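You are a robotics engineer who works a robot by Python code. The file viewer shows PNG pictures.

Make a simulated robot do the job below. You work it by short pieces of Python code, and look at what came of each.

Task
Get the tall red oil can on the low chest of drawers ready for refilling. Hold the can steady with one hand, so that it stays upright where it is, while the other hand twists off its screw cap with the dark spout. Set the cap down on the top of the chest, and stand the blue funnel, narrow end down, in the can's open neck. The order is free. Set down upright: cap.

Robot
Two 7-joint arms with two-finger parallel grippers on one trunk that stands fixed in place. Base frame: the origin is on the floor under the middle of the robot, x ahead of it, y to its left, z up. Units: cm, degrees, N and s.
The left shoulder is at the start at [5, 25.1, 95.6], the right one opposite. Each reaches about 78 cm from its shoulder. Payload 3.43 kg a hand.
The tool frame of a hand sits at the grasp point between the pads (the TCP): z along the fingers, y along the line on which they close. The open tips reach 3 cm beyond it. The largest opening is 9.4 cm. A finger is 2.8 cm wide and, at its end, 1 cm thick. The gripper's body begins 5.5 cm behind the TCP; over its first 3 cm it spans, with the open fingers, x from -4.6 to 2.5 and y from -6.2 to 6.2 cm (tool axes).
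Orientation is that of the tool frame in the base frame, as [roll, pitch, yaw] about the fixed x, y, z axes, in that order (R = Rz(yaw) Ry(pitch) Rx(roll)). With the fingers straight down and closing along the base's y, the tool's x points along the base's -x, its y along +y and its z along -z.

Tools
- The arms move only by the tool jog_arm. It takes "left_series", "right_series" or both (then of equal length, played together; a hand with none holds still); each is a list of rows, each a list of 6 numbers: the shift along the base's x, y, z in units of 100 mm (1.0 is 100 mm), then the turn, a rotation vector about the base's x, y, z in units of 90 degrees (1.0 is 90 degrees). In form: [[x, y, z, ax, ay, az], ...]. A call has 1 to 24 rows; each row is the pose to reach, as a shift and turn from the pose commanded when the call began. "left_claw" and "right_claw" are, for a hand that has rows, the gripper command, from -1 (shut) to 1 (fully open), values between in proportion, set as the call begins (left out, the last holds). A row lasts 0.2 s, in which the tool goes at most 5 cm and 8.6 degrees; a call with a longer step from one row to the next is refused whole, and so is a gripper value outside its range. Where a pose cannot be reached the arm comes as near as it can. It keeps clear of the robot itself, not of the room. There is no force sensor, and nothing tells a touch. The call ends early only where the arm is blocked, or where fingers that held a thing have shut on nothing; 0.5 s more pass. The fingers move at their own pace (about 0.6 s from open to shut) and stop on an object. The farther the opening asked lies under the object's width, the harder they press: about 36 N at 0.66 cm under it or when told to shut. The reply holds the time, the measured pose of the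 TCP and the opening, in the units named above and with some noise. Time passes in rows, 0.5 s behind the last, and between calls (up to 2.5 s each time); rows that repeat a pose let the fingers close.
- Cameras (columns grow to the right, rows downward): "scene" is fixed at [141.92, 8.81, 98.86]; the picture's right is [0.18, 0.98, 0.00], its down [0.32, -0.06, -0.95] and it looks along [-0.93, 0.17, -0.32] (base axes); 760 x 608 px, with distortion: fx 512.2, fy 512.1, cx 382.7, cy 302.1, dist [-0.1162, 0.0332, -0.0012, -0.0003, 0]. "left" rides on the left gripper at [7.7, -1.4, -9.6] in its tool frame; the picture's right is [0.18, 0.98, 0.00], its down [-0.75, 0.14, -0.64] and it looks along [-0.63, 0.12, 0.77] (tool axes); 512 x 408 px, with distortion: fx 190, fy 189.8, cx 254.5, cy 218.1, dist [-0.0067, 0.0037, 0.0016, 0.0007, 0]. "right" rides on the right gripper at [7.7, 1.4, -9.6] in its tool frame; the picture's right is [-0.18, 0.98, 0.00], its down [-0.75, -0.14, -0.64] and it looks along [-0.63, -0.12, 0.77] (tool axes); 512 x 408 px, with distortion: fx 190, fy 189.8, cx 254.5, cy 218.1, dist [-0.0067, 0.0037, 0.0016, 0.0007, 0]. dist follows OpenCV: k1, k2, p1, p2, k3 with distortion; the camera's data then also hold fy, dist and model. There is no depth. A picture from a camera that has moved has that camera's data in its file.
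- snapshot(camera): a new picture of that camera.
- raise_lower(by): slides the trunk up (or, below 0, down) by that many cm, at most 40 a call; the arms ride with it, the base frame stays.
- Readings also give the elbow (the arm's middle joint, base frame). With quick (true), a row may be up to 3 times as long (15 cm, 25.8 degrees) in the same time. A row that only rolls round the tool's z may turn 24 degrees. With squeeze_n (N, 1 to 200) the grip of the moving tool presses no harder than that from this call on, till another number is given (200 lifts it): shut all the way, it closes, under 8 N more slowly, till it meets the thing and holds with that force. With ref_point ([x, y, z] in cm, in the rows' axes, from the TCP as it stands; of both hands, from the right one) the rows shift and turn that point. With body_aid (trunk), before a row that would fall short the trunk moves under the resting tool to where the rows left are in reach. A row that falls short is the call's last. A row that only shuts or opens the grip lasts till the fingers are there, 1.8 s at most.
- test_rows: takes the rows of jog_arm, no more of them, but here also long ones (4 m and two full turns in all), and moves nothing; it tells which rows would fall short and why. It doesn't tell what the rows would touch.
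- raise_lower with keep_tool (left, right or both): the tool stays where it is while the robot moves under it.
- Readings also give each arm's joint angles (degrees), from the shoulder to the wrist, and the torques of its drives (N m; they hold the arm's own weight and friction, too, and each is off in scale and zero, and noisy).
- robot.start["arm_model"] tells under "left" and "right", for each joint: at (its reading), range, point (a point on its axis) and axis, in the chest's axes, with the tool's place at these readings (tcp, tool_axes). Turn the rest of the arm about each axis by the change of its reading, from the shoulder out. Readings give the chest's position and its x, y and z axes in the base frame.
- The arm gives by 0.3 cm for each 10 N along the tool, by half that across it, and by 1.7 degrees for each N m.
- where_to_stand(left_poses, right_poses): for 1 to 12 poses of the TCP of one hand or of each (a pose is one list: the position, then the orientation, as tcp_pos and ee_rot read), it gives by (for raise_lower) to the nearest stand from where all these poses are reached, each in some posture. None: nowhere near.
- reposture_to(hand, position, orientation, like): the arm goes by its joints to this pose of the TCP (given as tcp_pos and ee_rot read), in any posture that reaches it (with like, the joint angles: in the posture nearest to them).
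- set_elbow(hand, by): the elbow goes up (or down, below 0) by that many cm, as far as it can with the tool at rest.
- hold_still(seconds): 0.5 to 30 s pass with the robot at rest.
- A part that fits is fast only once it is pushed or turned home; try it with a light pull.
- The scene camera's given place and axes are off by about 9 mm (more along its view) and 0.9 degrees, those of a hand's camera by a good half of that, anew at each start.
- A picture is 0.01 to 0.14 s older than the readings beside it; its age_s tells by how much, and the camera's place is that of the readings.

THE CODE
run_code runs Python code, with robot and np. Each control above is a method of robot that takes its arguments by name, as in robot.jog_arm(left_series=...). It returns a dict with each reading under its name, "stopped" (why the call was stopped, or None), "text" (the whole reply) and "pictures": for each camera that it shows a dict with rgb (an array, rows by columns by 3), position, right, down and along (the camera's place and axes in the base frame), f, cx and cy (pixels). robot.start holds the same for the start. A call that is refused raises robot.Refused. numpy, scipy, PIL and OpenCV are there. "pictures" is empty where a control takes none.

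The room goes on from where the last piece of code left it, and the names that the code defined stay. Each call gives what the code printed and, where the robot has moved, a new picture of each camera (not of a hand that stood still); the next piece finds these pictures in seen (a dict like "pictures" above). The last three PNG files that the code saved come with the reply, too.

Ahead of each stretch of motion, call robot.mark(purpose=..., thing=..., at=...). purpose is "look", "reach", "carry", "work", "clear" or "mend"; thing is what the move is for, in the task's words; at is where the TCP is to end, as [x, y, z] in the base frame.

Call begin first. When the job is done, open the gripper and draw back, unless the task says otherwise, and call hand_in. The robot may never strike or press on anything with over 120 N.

Request:
begin()

```text
The code runs in /workdir/runs/start0.
t: 0.0
left_tcp_pos: [43.89, 34.56, 95.98]
left_ee_rot: [-179.9, 0.0, 179.9]
left_grip_width: 9.39
left_joint angles: [-29.1, 135.2, 37.1, 89.3, 128.3, -89.5, 24.8]
left_joint torques: [12.33, 6.98, 5.31, -2.96, -0.15, 0.07, 0.06]
left_elbow: [17.28, 45.32, 113.81]
right_tcp_pos: [46.49, -2.9, 99.74]
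right_ee_rot: [-180.0, 0.1, 180.0]
right_grip_width: 9.39
right_joint angles: [110.2, 4.0, -74.0, 61.7, -79.3, 114.2, -117.1]
right_joint torques: [13.75, 2.07, 7.65, 0.33, 0.08, -0.08, -0.06]
right_elbow: [32.89, -25.41, 106.46]
trunk travel left (down, up): [-17.1, 26.0]
chest position: [0.03, 0.03, 95.61]
chest axes: [[1.0, -0.0002, 0.0], [0.0002, 1.0, 0.0], [0.0, 0.0, 1.0]]
at 0 s; pictures: scene, right, left
```

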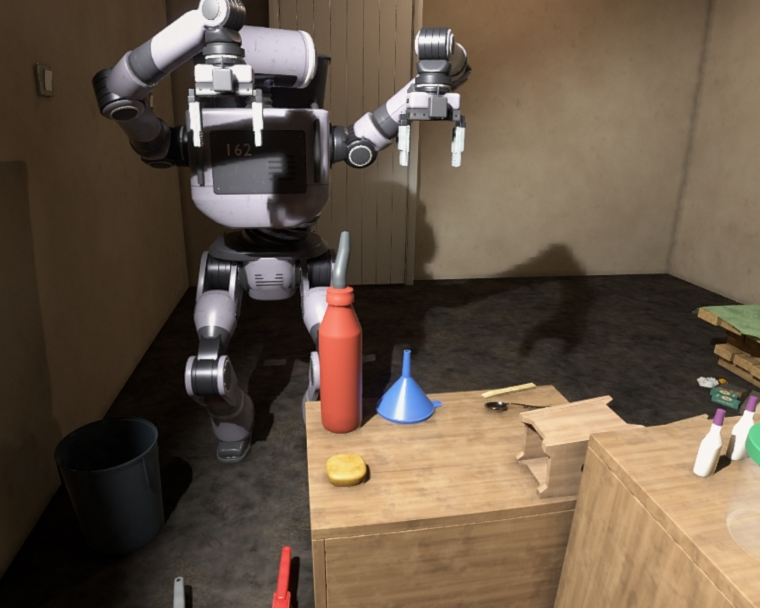

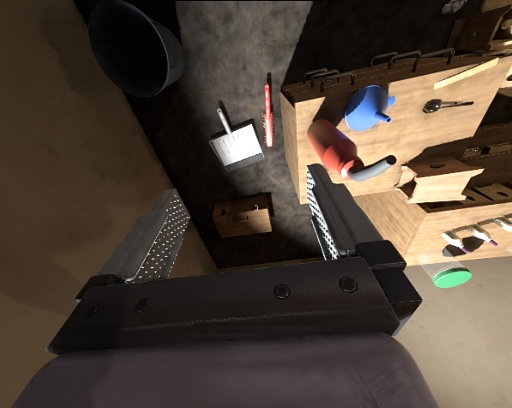

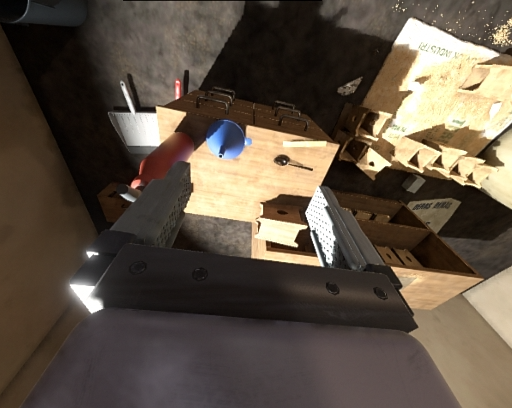

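```python
import pprint
s=robot.start
for k,v in s.items():
    if k not in('pictures',): print(k, v)
for c,p in s['pictures'].items():
    print(c,{k:(v if k!='rgb' else v.shape) for k,v in p.items()})
from PIL import Image
def crop(p,box,sc,name):
    im=Image.fromarray(np.asarray(p['rgb']).astype('uint8')).crop(box)
    im=im.resize((im.width*sc,im.height*sc),Image.BICUBIC); im.save(name)
P0=s['pictures']
crop(P0['scene'],(290,220,470,450),5,'a.png')
crop(P0['right'],(270,50,450,220),6,'b.png')
crop(P0['left'],(100,80,290,230),6,'c.png')
print([m for m in dir(robot) if not m.startswith('_')])
```

```text
stopped None
text t: 0.0
left_tcp_pos: [43.89, 34.56, 95.98]
left_ee_rot: [-179.9, 0.0, 179.9]
left_grip_width: 9.39
left_joint angles: [-29.1, 135.2, 37.1, 89.3, 128.3, -89.5, 24.8]
left_joint torques: [12.33, 6.98, 5.31, -2.96, -0.15, 0.07, 0.06]
left_elbow: [17.28, 45.32, 113.81]
right_tcp_pos: [46.49, -2.9, 99.74]
right_ee_rot: [-180.0, 0.1, 180.0]
right_grip_width: 9.39
right_joint angles: [110.2, 4.0, -74.0, 61.7, -79.3, 114.2, -117.1]
right_joint torques: [13.75, 2.07, 7.65, 0.33, 0.08, -0.08, -0.06]
right_elbow: [32.89, -25.41, 106.46]
trunk travel left (down, up): [-17.1, 26.0]
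chest position: [0.03, 0.03, 95.61]
chest axes: [[1.0, -0.0002, 0.0], [0.0002, 1.0, 0.0], [0.0, 0.0, 1.0]]
t 0.0
left_tcp_pos [43.89, 34.56, 95.98]
left_ee_rot [-179.9, 0.0, 179.9]
left_grip_width 9.39
left_joint angles [-29.1, 135.2, 37.1, 89.3, 128.3, -89.5, 24.8]
left_joint torques [12.33, 6.98, 5.31, -2.96, -0.15, 0.07, 0.06]
left_elbow [17.28, 45.32, 113.81]
right_tcp_pos [46.49, -2.9, 99.74]
right_ee_rot [-180.0, 0.1, 180.0]
right_grip_width 9.39
right_joint angles [110.2, 4.0, -74.0, 61.7, -79.3, 114.2, -117.1]
right_joint torques [13.75, 2.07, 7.65, 0.33, 0.08, -0.08, -0.06]
right_elbow [32.89, -25.41, 106.46]
trunk travel left (down, up) [-17.1, 26.0]
chest position [0.03, 0.03, 95.61]
chest axes [[1.0, -0.0002, 0.0], [0.0002, 1.0, 0.0], [0.0, 0.0, 1.0]]
arm_model {'left': {'at': [-29.09, 135.16, 37.14, 89.34, 128.31, -89.48, 24.79], 'range': [[-66.0, 170.0], [-23.0, 147.0], [-147.0, 147.0], [2.0, 144.0], [-164.0, 164.0], [-115.0, 115.0], [-172.0, 172.0]], 'point': [[5.0, 18.67, 0.0], [5.0, 25.11, 0.0], [8.08, 31.41, 5.53], [17.07, 45.24, 18.41], [26.1, 42.79, 19.57], [43.87, 34.57, 19.41], [43.87, 34.56, 13.91]], 'axis': [[0.0, -1.0, 0.0], [0.8739, 0.0, -0.4861], [-0.3447, -0.7051, -0.6197], [0.2544, 0.5653, -0.7847], [-0.9075, 0.42, 0.0083], [-0.42, -0.9075, 0.0001], [-0.0006, 0.0004, 1.0]], 'slides': [False, False, False, False, False, False, False], 'tcp': [43.88, 34.56, 0.41], 'tool_axes': [[-1.0, 0.0007, -0.0006], [0.0007, 1.0, -0.0004], [0.0006, -0.0004, -1.0]]}, 'right': {'at': [110.17, 3.99, -74.05, 61.7, -79.29, 114.23, -117.1], 'range': [[-66.0, 170.0], [-23.0, 147.0], [-147.0, 147.0], [2.0, 144.0], [-164.0, 164.0], [-115.0, 115.0], [-172.0, 172.0]], 'point': [[5.0, -18.67, 0.0], [5.0, -25.11, 0.0], [13.36, -25.73, 3.07], [32.8, -25.26, 10.8], [38.31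, -18.82, 14.92], [46.45, -2.92, 22.96], [46.46, -2.92, 17.46]], 'axis': [[0.0, -1.0, 0.0], [0.3448, 0.0, -0.9387], [0.9364, -0.0695, 0.344], [-0.3495, -0.2742, 0.8959], [0.4157, 0.8116, 0.4105], [-0.89, 0.456, -0.0003], [0.0003, -0.0001, -1.0]], 'slides': [False, False, False, False, False, False, False], 'tcp': [46.46, -2.92, 3.96], 'tool_axes': [[-1.0, 0.0004, -0.0003], [0.0004, 1.0, 0.0], [0.0003, -0.0001, -1.0]]}}
scene {'position': array([141.92,   8.81,  98.86]), 'right': array([0.1794, 0.9838, 0.    ]), 'down': array([ 0.3162, -0.0577, -0.9469]), 'along': array([-0.9316,  0.1699, -0.3214]), 'f': 512.2, 'cx': 382.7, 'cy': 302.1, 'fy': 512.1, 'dist': array([-0.1162,  0.0332, -0.0012, -0.0003,  0.    ]), 'model': 'radial', 'age_s': 0.054, 'rgb': (608, 760, 3)}
right {'position': array([ 38.82,  -1.64, 109.18]), 'right': array([1.851e-01, 9.827e-01, 8.000e-04]), 'down': array([ 0.7526, -0.1423,  0.6428]), 'along': array([ 0.6319, -0.1184, -0.766 ]), 'f': 190.0, 'cx': 254.5, 'cy': 218.1, 'fy': 189.8, 'dist': array([-0.0067,  0.0037,  0.0016,  0.0007,  0.    ]), 'model': 'radial', 'age_s': 0.048, 'rgb': (408, 512, 3)}
left {'position': array([ 36.29,  33.05, 105.63]), 'right': array([-0.1836,  0.983 , -0.0014]), 'down': array([0.754 , 0.1417, 0.6414]), 'along': array([ 0.6307,  0.1167, -0.7672]), 'f': 190.0, 'cx': 254.5, 'cy': 218.1, 'fy': 189.8, 'dist': array([-0.0067,  0.0037,  0.0016,  0.0007,  0.    ]), 'model': 'radial', 'age_s': 0.019, 'rgb': (408, 512, 3)}
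['Refused', 'start']
at 0 s; pictures: a.png, b.png, c.png
```

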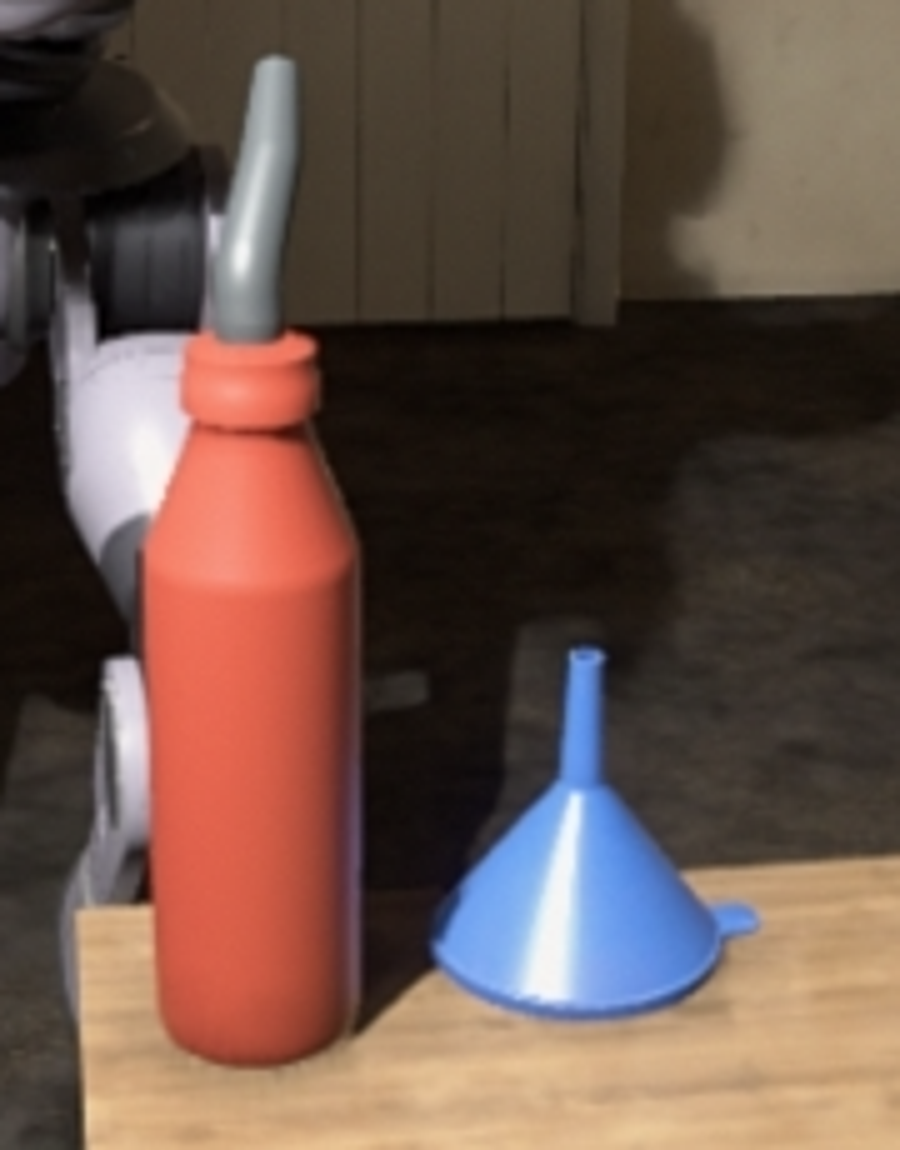

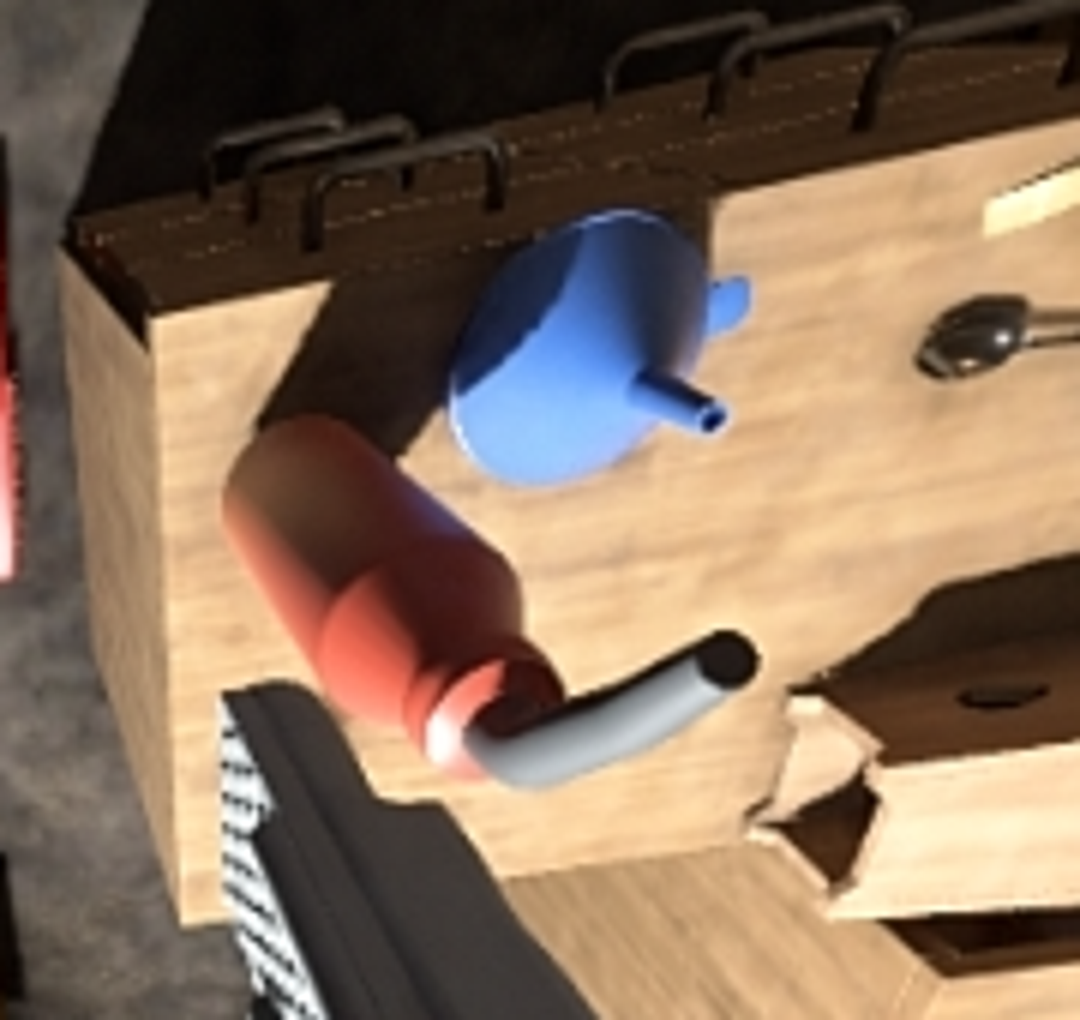

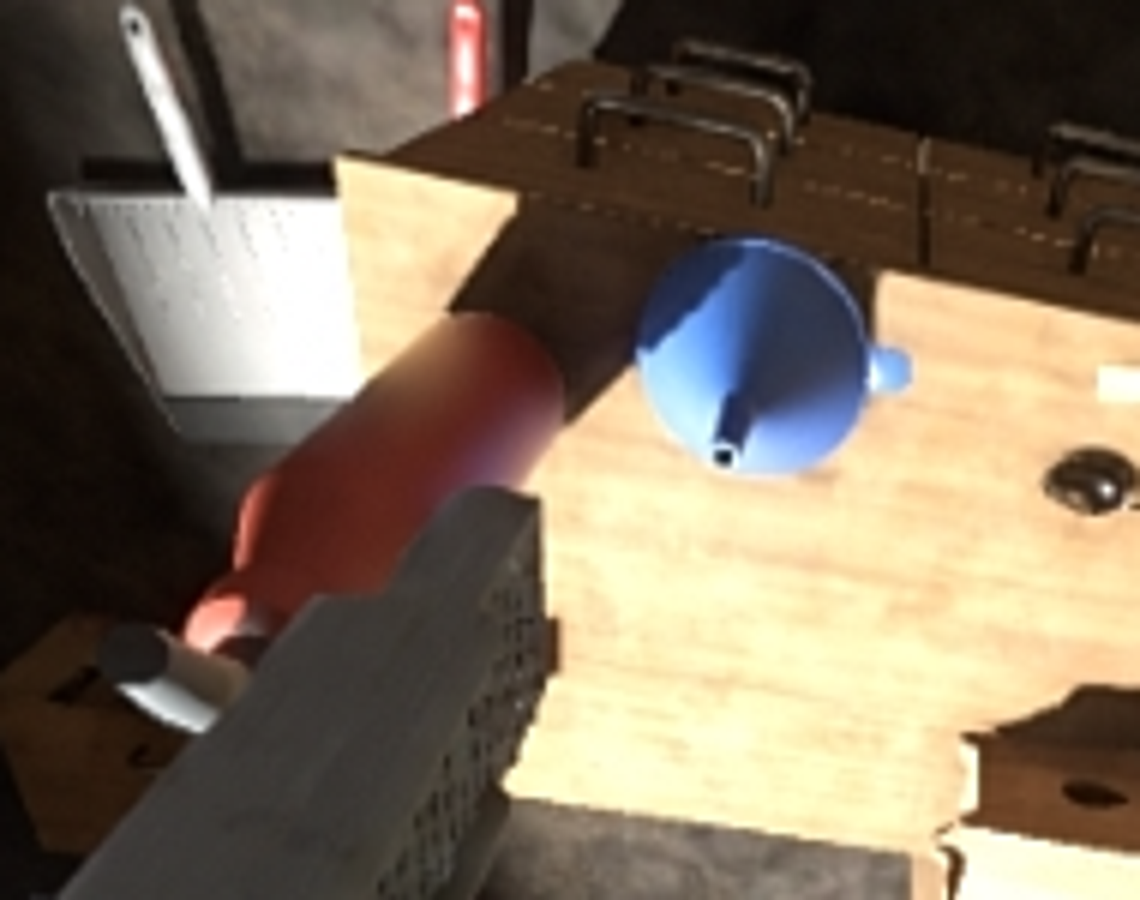

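```python
import cv2
from scipy.spatial.transform import Rotation as Rot
from scipy.optimize import least_squares
np.set_printoptions(precision=2,suppress=True,linewidth=160)
def KD(p): return np.array([[p['f'],0,p['cx']],[0,p['fy'],p['cy']],[0,0,1.]]),np.array(p['dist'],float)
def Rc(p):
    M=np.array([p['right'],p['down'],p['along']],float).T
    u,_,v=np.linalg.svd(M); return u@v
def ray(p,uv):
    K,D=KD(p); n=cv2.undistortPointsIter(np.array([[uv]],float),K,D,None,None,(3,100,1e-9))[0,0]
    d=Rc(p)@np.array([n[0],n[1],1.]); return np.array(p['position'],float),d/np.linalg.norm(d)
def proj(p,X):
    K,D=KD(p); X=np.atleast_2d(np.array(X,float)); c=(X-np.array(p['position']))@Rc(p)
    return cv2.projectPoints(c,np.zeros(3),np.zeros(3),K,D)[0][:,0]
def tri(obs):
    A=np.zeros((3,3));b=np.zeros(3)
    for p,uv in obs:
        o,d=ray(p,uv);M=np.eye(3)-np.outer(d,d);A+=M;b+=M@o
    X=np.linalg.solve(A,b); return X,[proj(p,X)[0]-np.array(uv) for p,uv in obs]
def onz(p,uv,z):
    o,d=ray(p,uv); return o+d*(z-o[2])/d[2]
S=lambda x,y:(290+x/5-.5,220+y/5-.5)
Rr=lambda x,y:(270+x/6-.5,50+y/6-.5)
L=lambda x,y:(100+x/6-.5,80+y/6-.5)
F={'ftip':dict(scene=S(587,655),right=Rr(711,416),left=L(724,456)),
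'corner':dict(scene=S(77,911),right=Rr(150,319),left=L(336,157)),
'sptip':dict(scene=S(275,60),right=Rr(727,659),left=L(132,652)),
'tab':dict(scene=S(758,918),right=Rr(750,295),left=L(912,370)),
'far':dict(scene=(311.5,539),right=Rr(183,925))}
for k,o in F.items(): print(k,*tri([(P0[c],uv) for c,uv in o.items()]))
crop(P0['scene'],(170,50,490,190),4,'a.png')
crop(P0['scene'],(290,360,660,560),4,'b.png')
crop(P0['right'],(400,30,512,220),6,'c.png')
```

```text
ftip [55.8  28.34 59.09] [array([-4.21,  0.98]), array([1.97, 1.14]), array([ 1.83, -0.45])]
corner [50.27  8.63 47.02] [array([-4.98,  0.59]), array([ 2.99, -0.07]), array([ 0.82, -0.45])]
sptip [53.97 17.11 81.74] [array([-5.6 ,  1.17]), array([ 5.54, -0.48]), array([3.66, 0.94])]
tab [54.85 35.99 46.49] [array([-3.23,  0.63]), array([0.75, 1.43]), array([ 1.6, -0.6])]
far [86.79  8.6  46.02] [array([-2.4,  0.6]), array([ 0.83, -0.13])]
at 0 s; pictures: a.png, b.png, c.png
```

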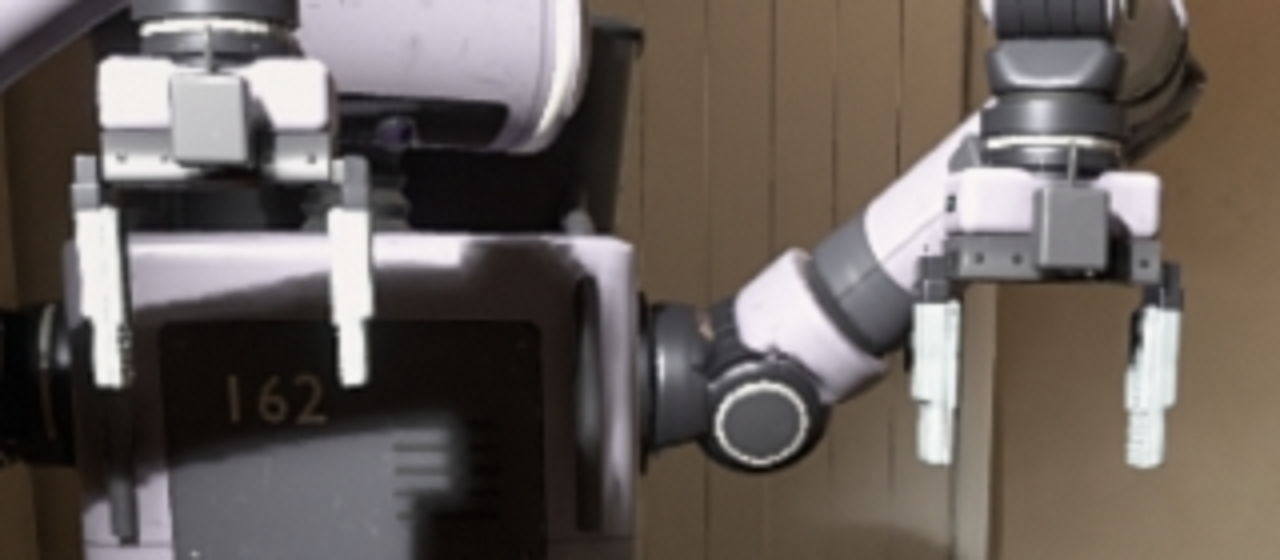

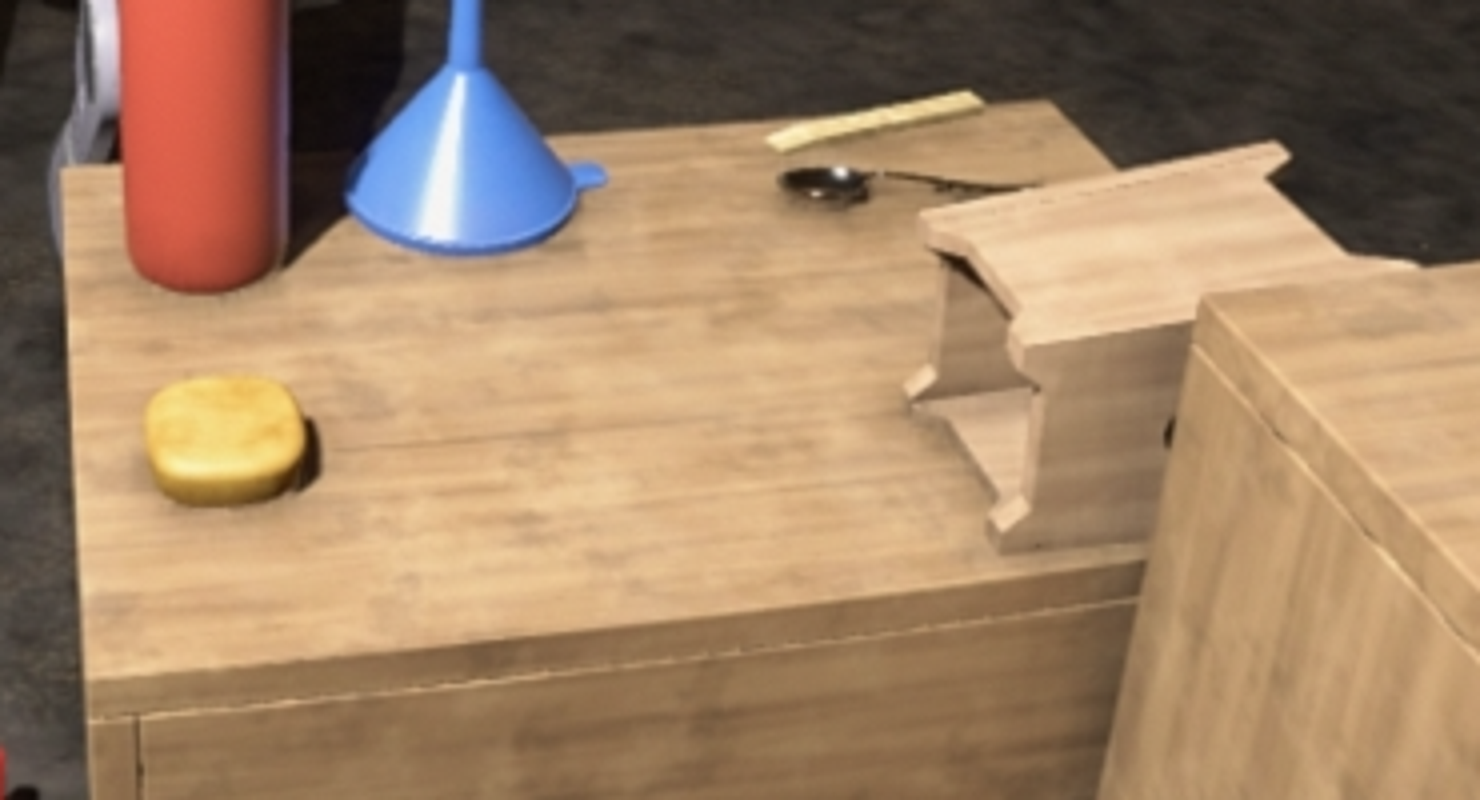

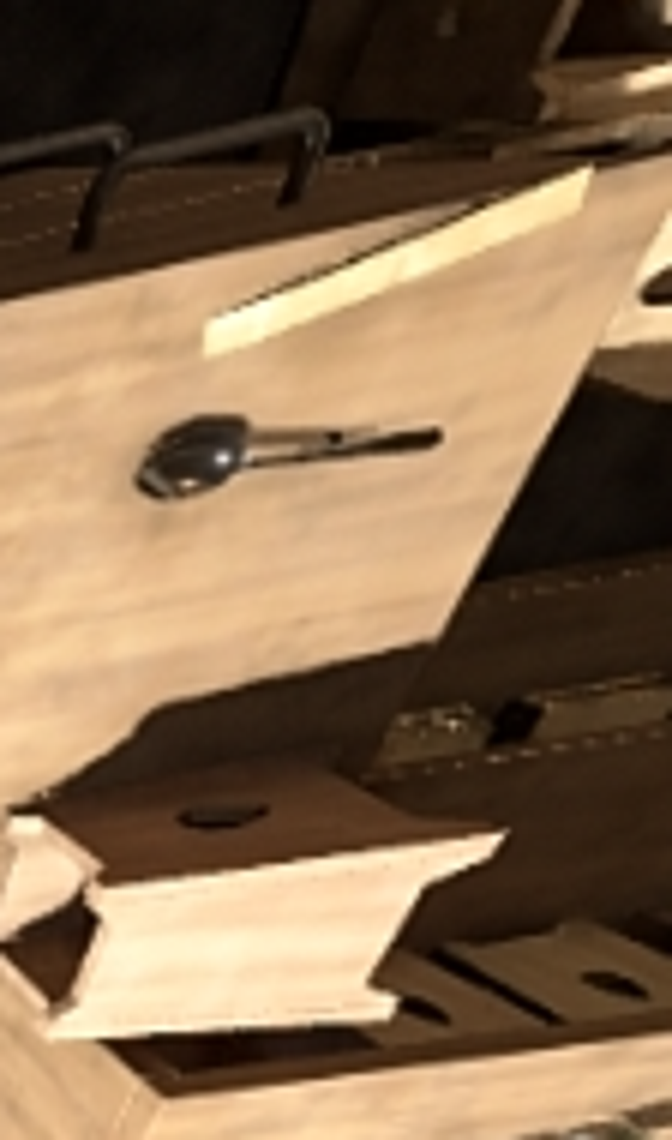

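```python
crop(P0['left'],(240,120,360,260),8,'a.png')
crop(P0['left'],(140,140,400,300),5,'b.png')
crop(P0['right'],(110,140,400,300),5,'c.png')
def Rt(r,h): return Rot.from_euler('xyz',r[h+'_ee_rot'],degrees=True).as_matrix()
def Pt(r,h): return np.array(r[h+'_tcp_pos'],float)
for h in('right','left'):
    for y in(-5.2,5.2):
        X=Pt(s,h)+Rt(s,h)@[0,y,3]; print(h,y,proj(P0['scene'],X),proj(P0[h],X))
print([(170+x/4-.5,50+y/4-.5) for x,y in[(110,387),(353,385),(935,463),(1145,467)]])
```

```text
right -5.2 [[188.43 145.53]] [[192.65 201.85]]
right 5.2 [[248.91 144.  ]] [[326.58 180.26]]
left -5.2 [[396.46 162.2 ]] [[186.96 178.97]]
left 5.2 [[448.9  161.98]] [[319.22 200.38]]
[(197.0, 146.25), (257.75, 145.75), (403.25, 165.25), (455.75, 166.25)]
at 0 s; pictures: a.png, b.png, c.png
```

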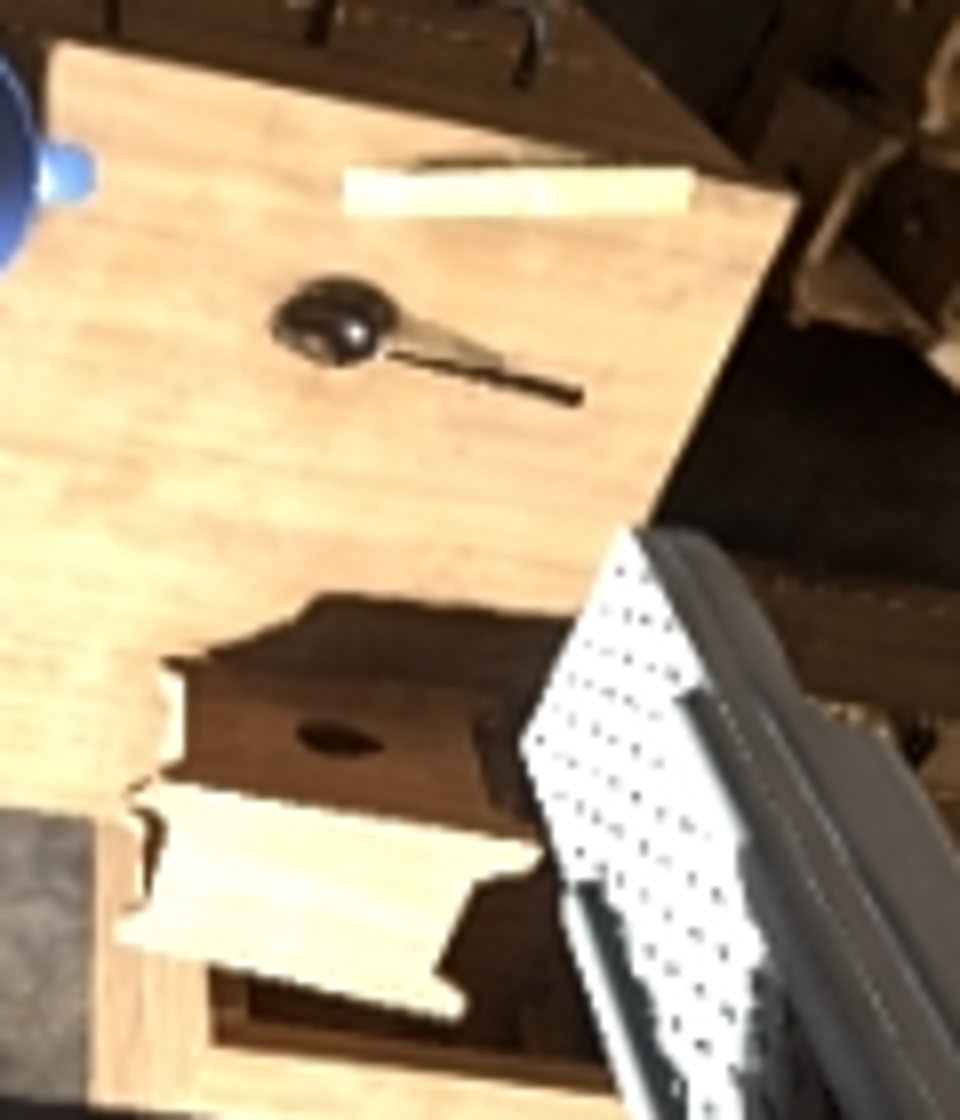

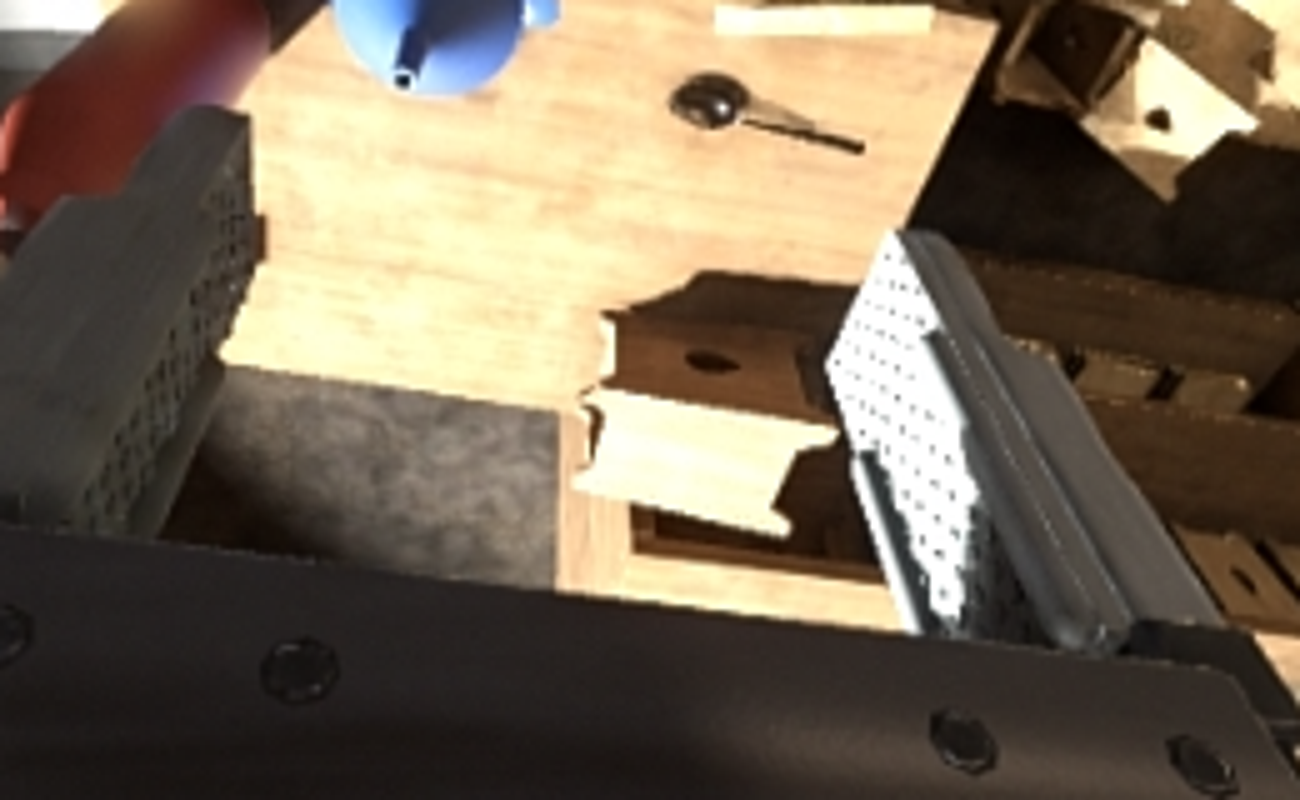

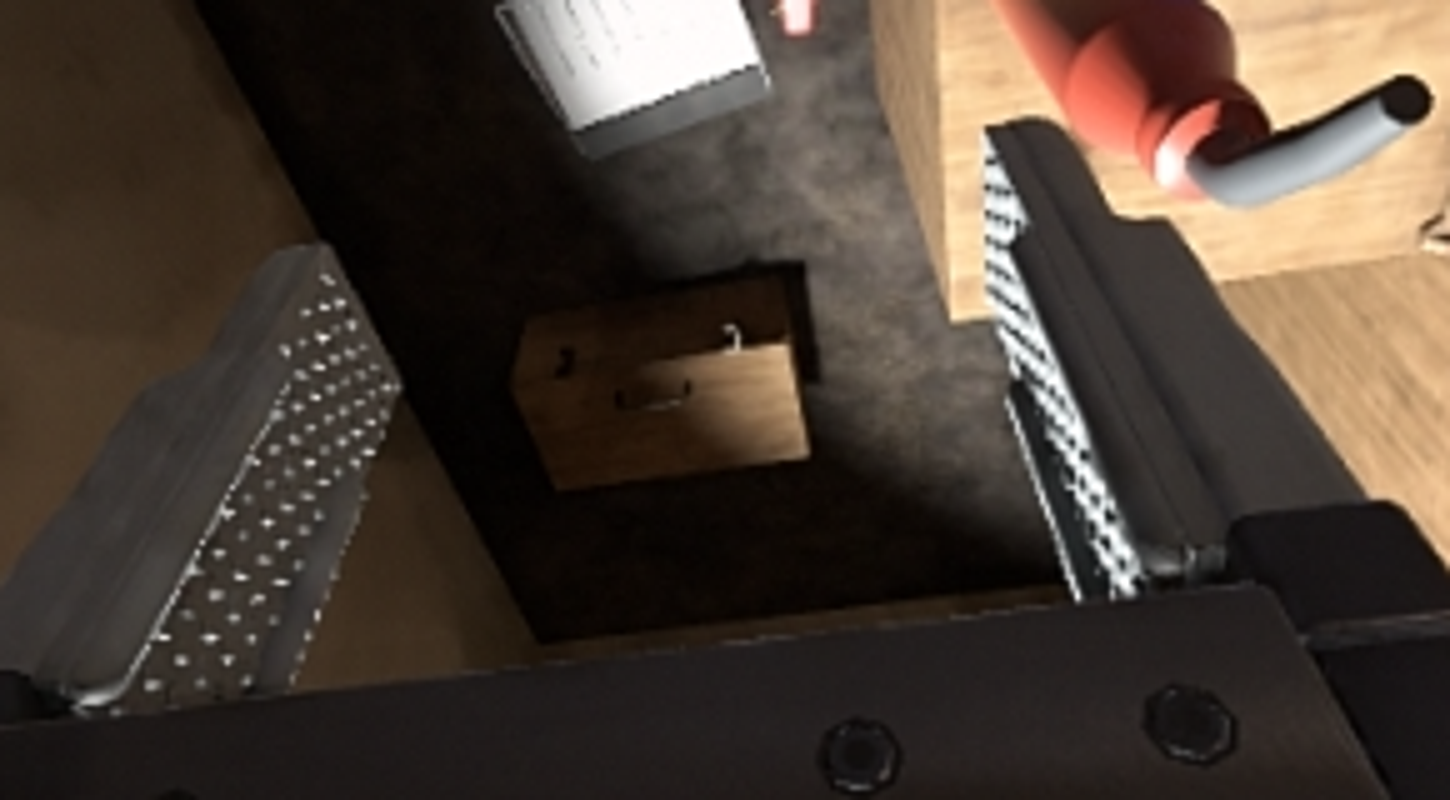

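```python
def mk(x0,y0,sc): return lambda x,y:(x0+x/sc-.5,y0+y/sc-.5)
S2=mk(290,360,4);L2=mk(240,120,8);R2=mk(400,30,6);L3=mk(140,140,5);R3=mk(110,140,5);S3=mk(170,50,4)
OBS=[] # (camname,pic,point name or xyz,uv,sigma)
for k,o in F.items():
    for c,uv in o.items(): OBS.append((c,P0[c],k,uv,0.7 if k!='tab' else 1.2))
F2={'c2':dict(scene=S2(1050,100),left=L2(797,197)),
'st1':dict(scene=S2(780,151),left=L2(343,215),right=R2(205,357)),
'st2':dict(scene=S2(972,91),left=L2(696,171),right=R2(593,165)),
'bh1':dict(scene=S2(1279,141),left=L2(541,846),right=R2(508,830)),
'bh2':dict(scene=S2(1027,347),left=L2(118,941),right=R2(48,1036)),
}
for k,o in F2.items():
    for c,uv in o.items(): OBS.append((c,P0[c],k,uv,0.8))
for (h,y),uv in zip([('right',-5.2),('right',5.2),('left',-5.2),('left',5.2)],[(110,387),(353,385),(935,463),(1145,467)]):
    OBS.append(('scene',P0['scene'],Pt(s,h)+Rt(s,h)@[0,y,3],S3(*uv),0.8))
for h,x,y,uv in [('left',1.4,-4.7,L3(248,115)),('left',1.4,4.7,L3(895,230)),('left',-1.4,4.7,L3(826,367)),('right',1.4,-4.7,R3(327,243)),('right',-1.4,-4.7,R3(403,385)),('right',1.4,4.7,R3(985,127))]:
    OBS.append((h,P0[h],Pt(s,h)+Rt(s,h)@[x,y,3],uv,2.5))
CORR={c:np.zeros(6) for c in('scene','left','right')}
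def fix(c,p,v=None):
    v=CORR[c] if v is None else v
    R=Rc(p);q=dict(p);q['position']=np.array(p['position'])+R@v[:3]
    R=R@Rot.from_rotvec(np.radians(v[3:])).as_matrix();q['right'],q['down'],q['along']=R.T;return q
def BA(verbose=True):
    names=sorted({o[2] for o in OBS if isinstance(o[2],str)})
    X0=[tri([(o[1],o[3]) for o in OBS if isinstance(o[2],str) and o[2]==n])[0] for n in names]
    cs=['scene','left','right']
    def res(v):
        pts=dict(zip(names,v[18:].reshape(-1,3)));r=[]
        for c,p,n,uv,sg in OBS:
            i=cs.index(c);X=pts[n] if isinstance(n,str) else n
            r+=list((proj(fix(c,p,v[6*i:6*i+6]),X)[0]-uv)/sg)
        r+=list(v[:6]/[.6,.6,.9,.6,.6,.6])+list(v[6:18]/.35)
        r+=[(pts['corner'][2]-pts['far'][2])/.05,(pts['corner'][2]-pts['c2'][2])/.05]
        return np.array(r)
    o=least_squares(res,np.r_[np.zeros(18),np.ravel(X0)],loss='soft_l1')
    for i,c in enumerate(cs): CORR[c]=o.x[6*i:6*i+6];print(c,CORR[c])
    pts=dict(zip(names,o.x[18:].reshape(-1,3)))
    for n in pts: print(n,pts[n])
    if verbose: print(res(o.x))
    return pts
pts=BA()
```

```text
scene [ 0.02 -0.31 -0.45  0.07 -0.59 -0.89]
left [ 0.06  0.07 -0.22 -0.02  0.43 -0.18]
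right [ 1.23 -0.22  0.1  -0.27 -0.39  0.23]
bh1 [75.12 59.16 58.05]
bh2 [85.29 42.72 56.73]
c2 [50.68 62.4  47.05]
corner [50.47  8.77 47.06]
far [87.72  8.69 47.04]
ftip [55.73 28.3  59.72]
sptip [53.86 16.97 82.13]
st1 [54.38 45.38 47.54]
st2 [50.3  57.84 47.78]
tab [54.82 35.94 47.24]
[-0.24  0.18  0.38  0.09 -0.06 -0.04 -0.4   1.69  0.37 -0.48  0.18 -0.12 -0.11  1.35  0.45 -0.63 -0.59  1.03  0.02 -0.03 -0.08 -0.04  0.05  0.05  0.03 -0.38
 -0.04  3.64 -0.2  -0.1   0.2   0.3   0.41 -0.26 -0.07 -0.29 -0.36  0.06 -0.13  0.08  0.08  0.09  0.06  0.01 -0.02 -0.16  0.81  0.04 -0.47  0.08  0.14 -0.16
  0.22 -0.46 -0.45  0.31  0.44 -0.11 -0.57 -0.42  0.49  0.02  0.18 -0.69  1.26 -0.21 -0.55 -0.54 -0.22 -0.28  0.47 -0.03  0.42 -0.06 -1.01  0.11  0.03 -0.51
 -0.5   0.11 -0.98 -1.48  0.18  0.2  -0.62 -0.05  1.22 -0.52  3.52 -0.63  0.28 -0.78 -1.12  0.67  0.25  0.05]
at 0 s; pictures: none, as the robot has not moved
```

```python
Q={c:fix(c,P0[c]) for c in P0}
def axd(p,uv,xy):
    o,d=ray(p,uv); n=np.array([-d[1],d[0]]);n/=np.linalg.norm(n)
    t=((np.array(xy)-o[:2])@d[:2])/(d[:2]@d[:2])
    return abs((np.array(xy)-o[:2])@n),o[2]+t*d[2]
E=[('scene',S(144,600)),('scene',S(149,800)),('scene',S(155,980)),('scene',S(361,600)),('scene',S(363,800)),('scene',S(361,980)),
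('right',Rr(245,560)),('right',Rr(300,655)),('right',Rr(420,478)),('right',Rr(480,535)),('left',L(400,352)),('left',L(300,447)),('left',L(545,455))]
o=least_squares(lambda v:[axd(Q[c],uv,v[:2])[0]-v[2] for c,uv in E],[57,15,3.8]);print(o.x,o.fun);can=o.x[:2]
for n,uv in dict(shL=S(143,555),shR=S(360,548),nkL=S(195,425),nkR=S(310,422),cbL=S(182,408),cbR=S(319,402),ctL=S(185,350),ctR=S(318,345),spL=S(215,330),spR=S(280,330)).items(): print(n,axd(Q['scene'],uv,can))
fun=pts['ftip'][:2]
for n,uv in dict(tL=S(568,655),tR=S(606,655),sL=S(559,785),sR=S(607,782),rL=S(432,945),rR=S(722,935)).items(): print(n,axd(Q['scene'],uv,fun))
from PIL import ImageDraw
def circ(c,r,z,n=48): 
    a=np.linspace(0,2*np.pi,n);return np.c_[c[0]+r*np.cos(a),c[1]+r*np.sin(a),np.full(n,z)]
def over(p,box,sc,curves,name):
    im=Image.fromarray(np.asarray(p['rgb']).astype('uint8')).crop(box);im=im.resize((im.width*sc,im.height*sc),Image.BICUBIC);d=ImageDraw.Draw(im)
    for C in curves:
        u=(proj(p,C)+.5-box[:2])*sc
        if len(u)==1: d.ellipse([*(u[0]-3),*(u[0]+3)],outline=(0,255,0))
        else: d.line([tuple(x) for x in u],fill=(0,255,0))
    im.save(name)
cur=[circ(can,o.x[2],47.3),circ(can,o.x[2],66),circ(can,2.2,70.8),circ(can,2.2,73),circ(fun,5.7,47.3),circ(fun,.9,55),circ(fun,.65,59.7)]
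over(Q['scene'],(290,220,470,450),5,cur,'a.png');over(Q['right'],(270,50,450,220),6,cur,'b.png');over(Q['left'],(100,80,290,230),6,cur,'c.png')
```

```text
[59.51 15.4   3.79] [-0.05  0.02  0.05  0.04  0.09 -0.01 -0.1   0.13  0.08 -0.08  0.04 -0.1  -0.13]
shL (np.float64(3.725828163858604), np.float64(66.17241532240001))
shR (np.float64(3.800477340933948), np.float64(66.27414153996023))
nkL (np.float64(1.8193080712467071), np.float64(70.85464271491378))
nkR (np.float64(2.102343833842656), np.float64(70.8979137765088))
cbL (np.float64(2.246053698508722), np.float64(71.48078252053713))
cbR (np.float64(2.414937693723473), np.float64(71.6192836422152))
ctL (np.float64(2.095583071469341), np.float64(73.54142735946729))
ctR (np.float64(2.3953055429766588), np.float64(73.65365681875909))
spL (np.float64(1.0716742878173935), np.float64(74.21931066542439))
spR (np.float64(1.1169635905590605), np.float64(74.18676480976941))
tL (np.float64(0.6859025197494991), np.float64(59.722386216767404))
tR (np.float64(0.7477546230699714), np.float64(59.77325136506672))
sL (np.float64(0.8938608966275088), np.float64(54.2358445266217))
sR (np.float64(0.948755534370833), np.float64(54.43540238230579))
rL (np.float64(5.737842480555155), np.float64(47.16681940289084))
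rR (np.float64(5.666480715391354), np.float64(48.08734853917124))
at 0 s; pictures: a.png, b.png, c.png
```

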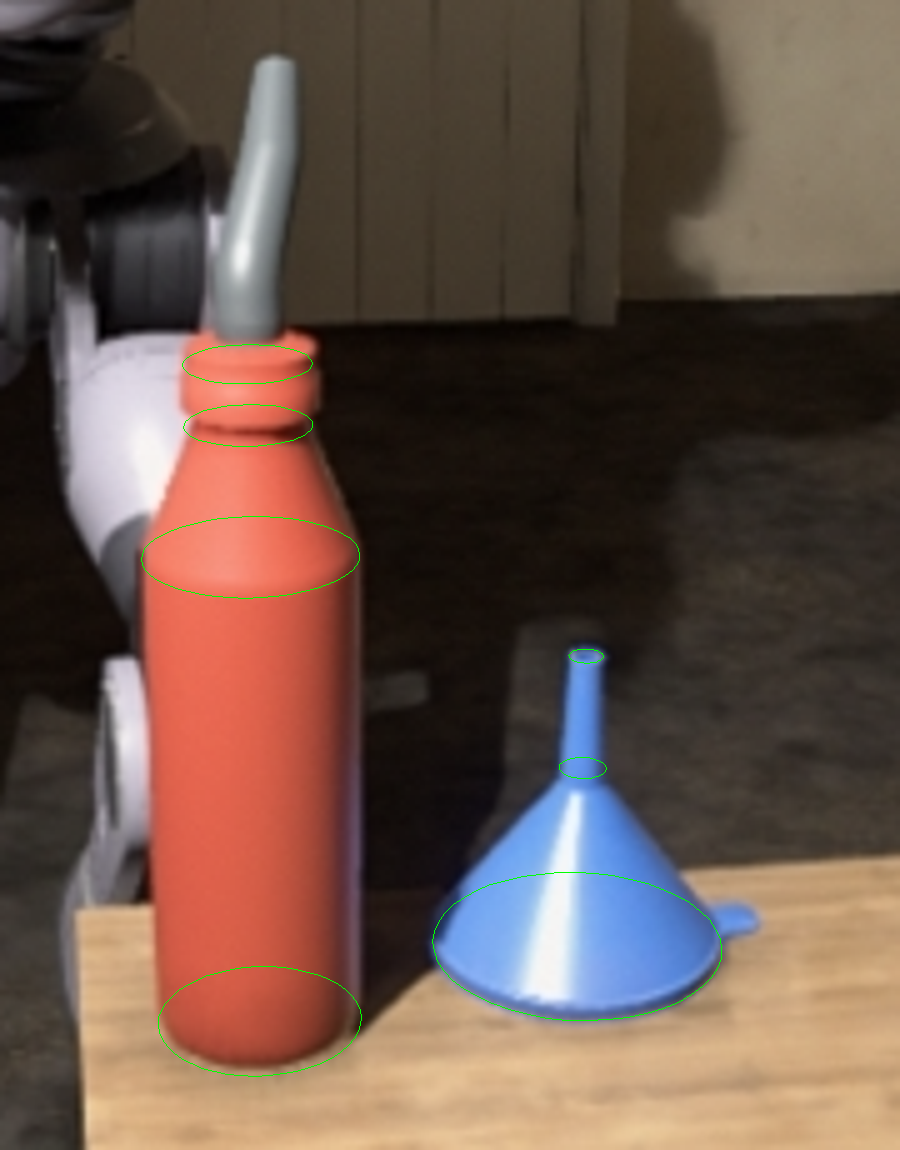

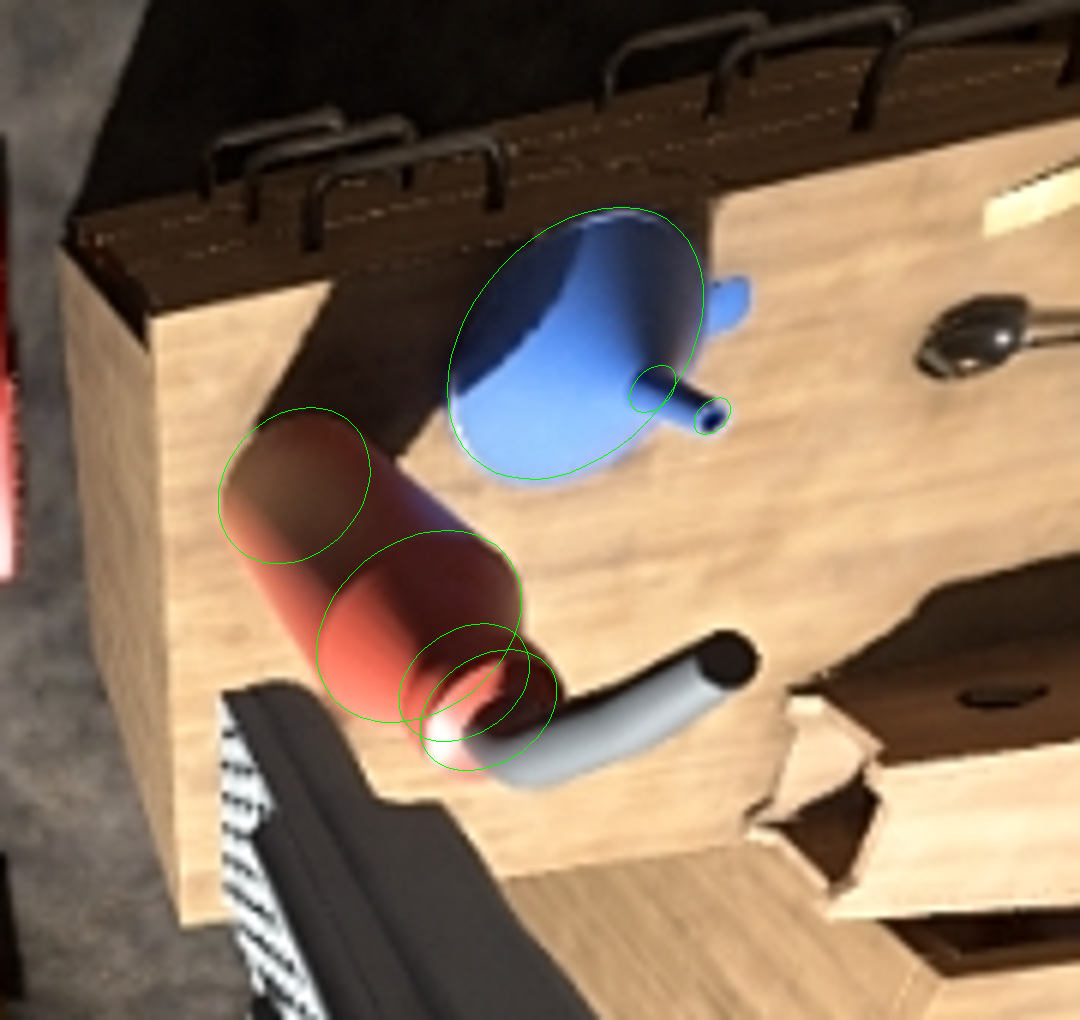

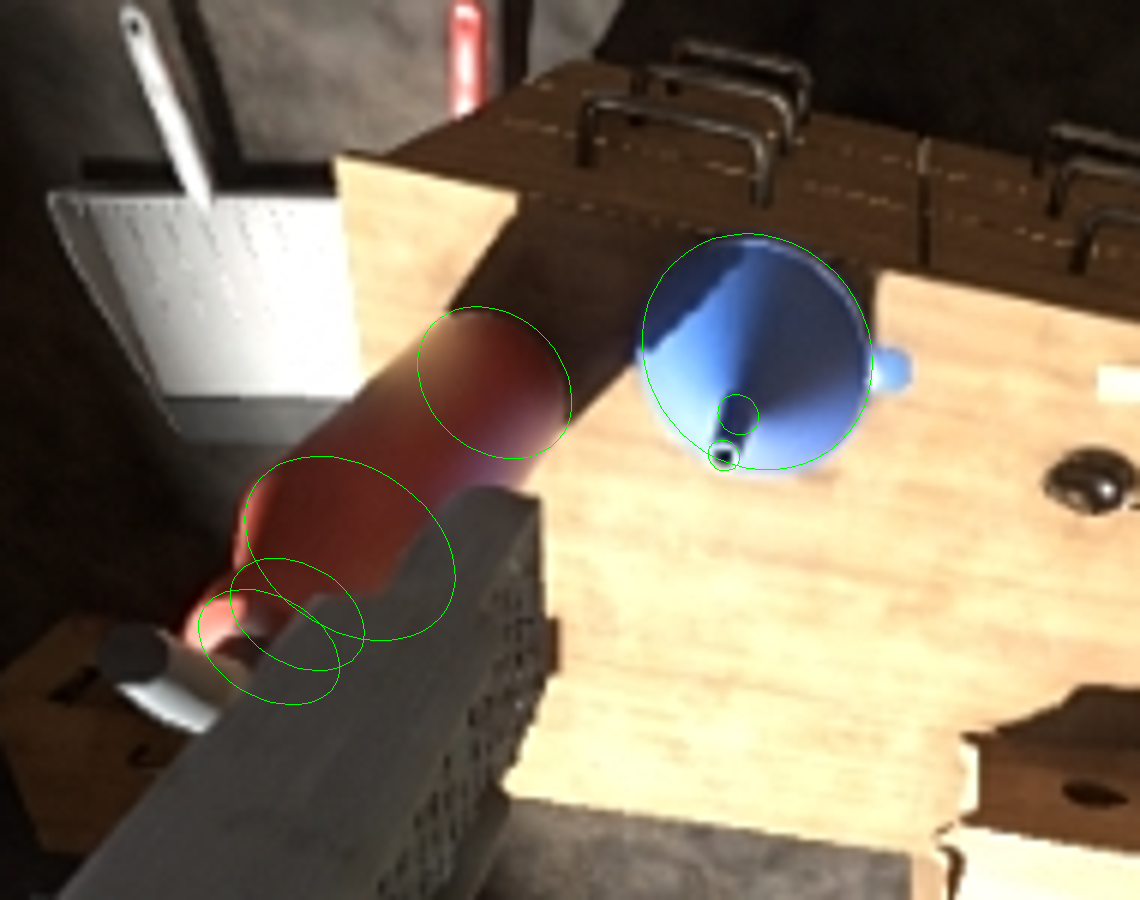

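```python
can=np.array([59.5,15.45])
u=pts['sptip'][:2]-can;print(np.linalg.norm(u),np.degrees(np.arctan2(u[1],u[0])));u/=np.linalg.norm(u)
n=np.array([-u[1],u[0],0])
for uv in [(505,735),(530,755),(560,752),(600,735),(650,708),(700,675),(727,659)]:
    o_,d=ray(Q['right'],Rr(*uv));t=((np.r_[can,0]-o_)@n)/(d@n);X=o_+t*d;print(uv,(X[:2]-can)@u,X[2])
# rail edge
for h,uvs in(('left',[L3(100,540),L3(560,594),L3(1230,672)]),('right',[R3(100,718),R3(700,650),R3(1270,588)])):
    for uv in uvs:
        o_,d=ray(Q[h],uv);o_=Rt(s,h).T@(o_-Pt(s,h));d=Rt(s,h).T@d;print(h,o_+d*(-5.5-o_[2])/d[2])
crop(P0['right'],(330,145,405,190),14,'a.png');crop(P0['scene'],(318,225,362,315),12,'b.png');crop(P0['left'],(108,165,158,210),16,'c.png')
```

```text
5.838426868256969 164.95735651561495
(505, 735) -0.12496077847473464 74.45151736785078
(530, 755) 0.07902708531137011 76.23109752481955
(560, 752) 0.8952385962333047 77.5967240087978
(600, 735) 2.1501321900617585 78.9741475668828
(650, 708) 3.653370900261771 80.38891447748381
(700, 675) 5.090399556460415 81.52744711009838
(727, 659) 5.765355930609947 82.11984794697494
left [ 2.21 -3.73 -5.5 ]
left [ 2.22 -0.51 -5.5 ]
left [ 2.26  4.91 -5.5 ]
right [ 2.27 -3.19 -5.5 ]
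right [ 2.27  1.28 -5.5 ]
right [ 2.24  4.89 -5.5 ]
at 0 s; pictures: a.png, b.png, c.png
```

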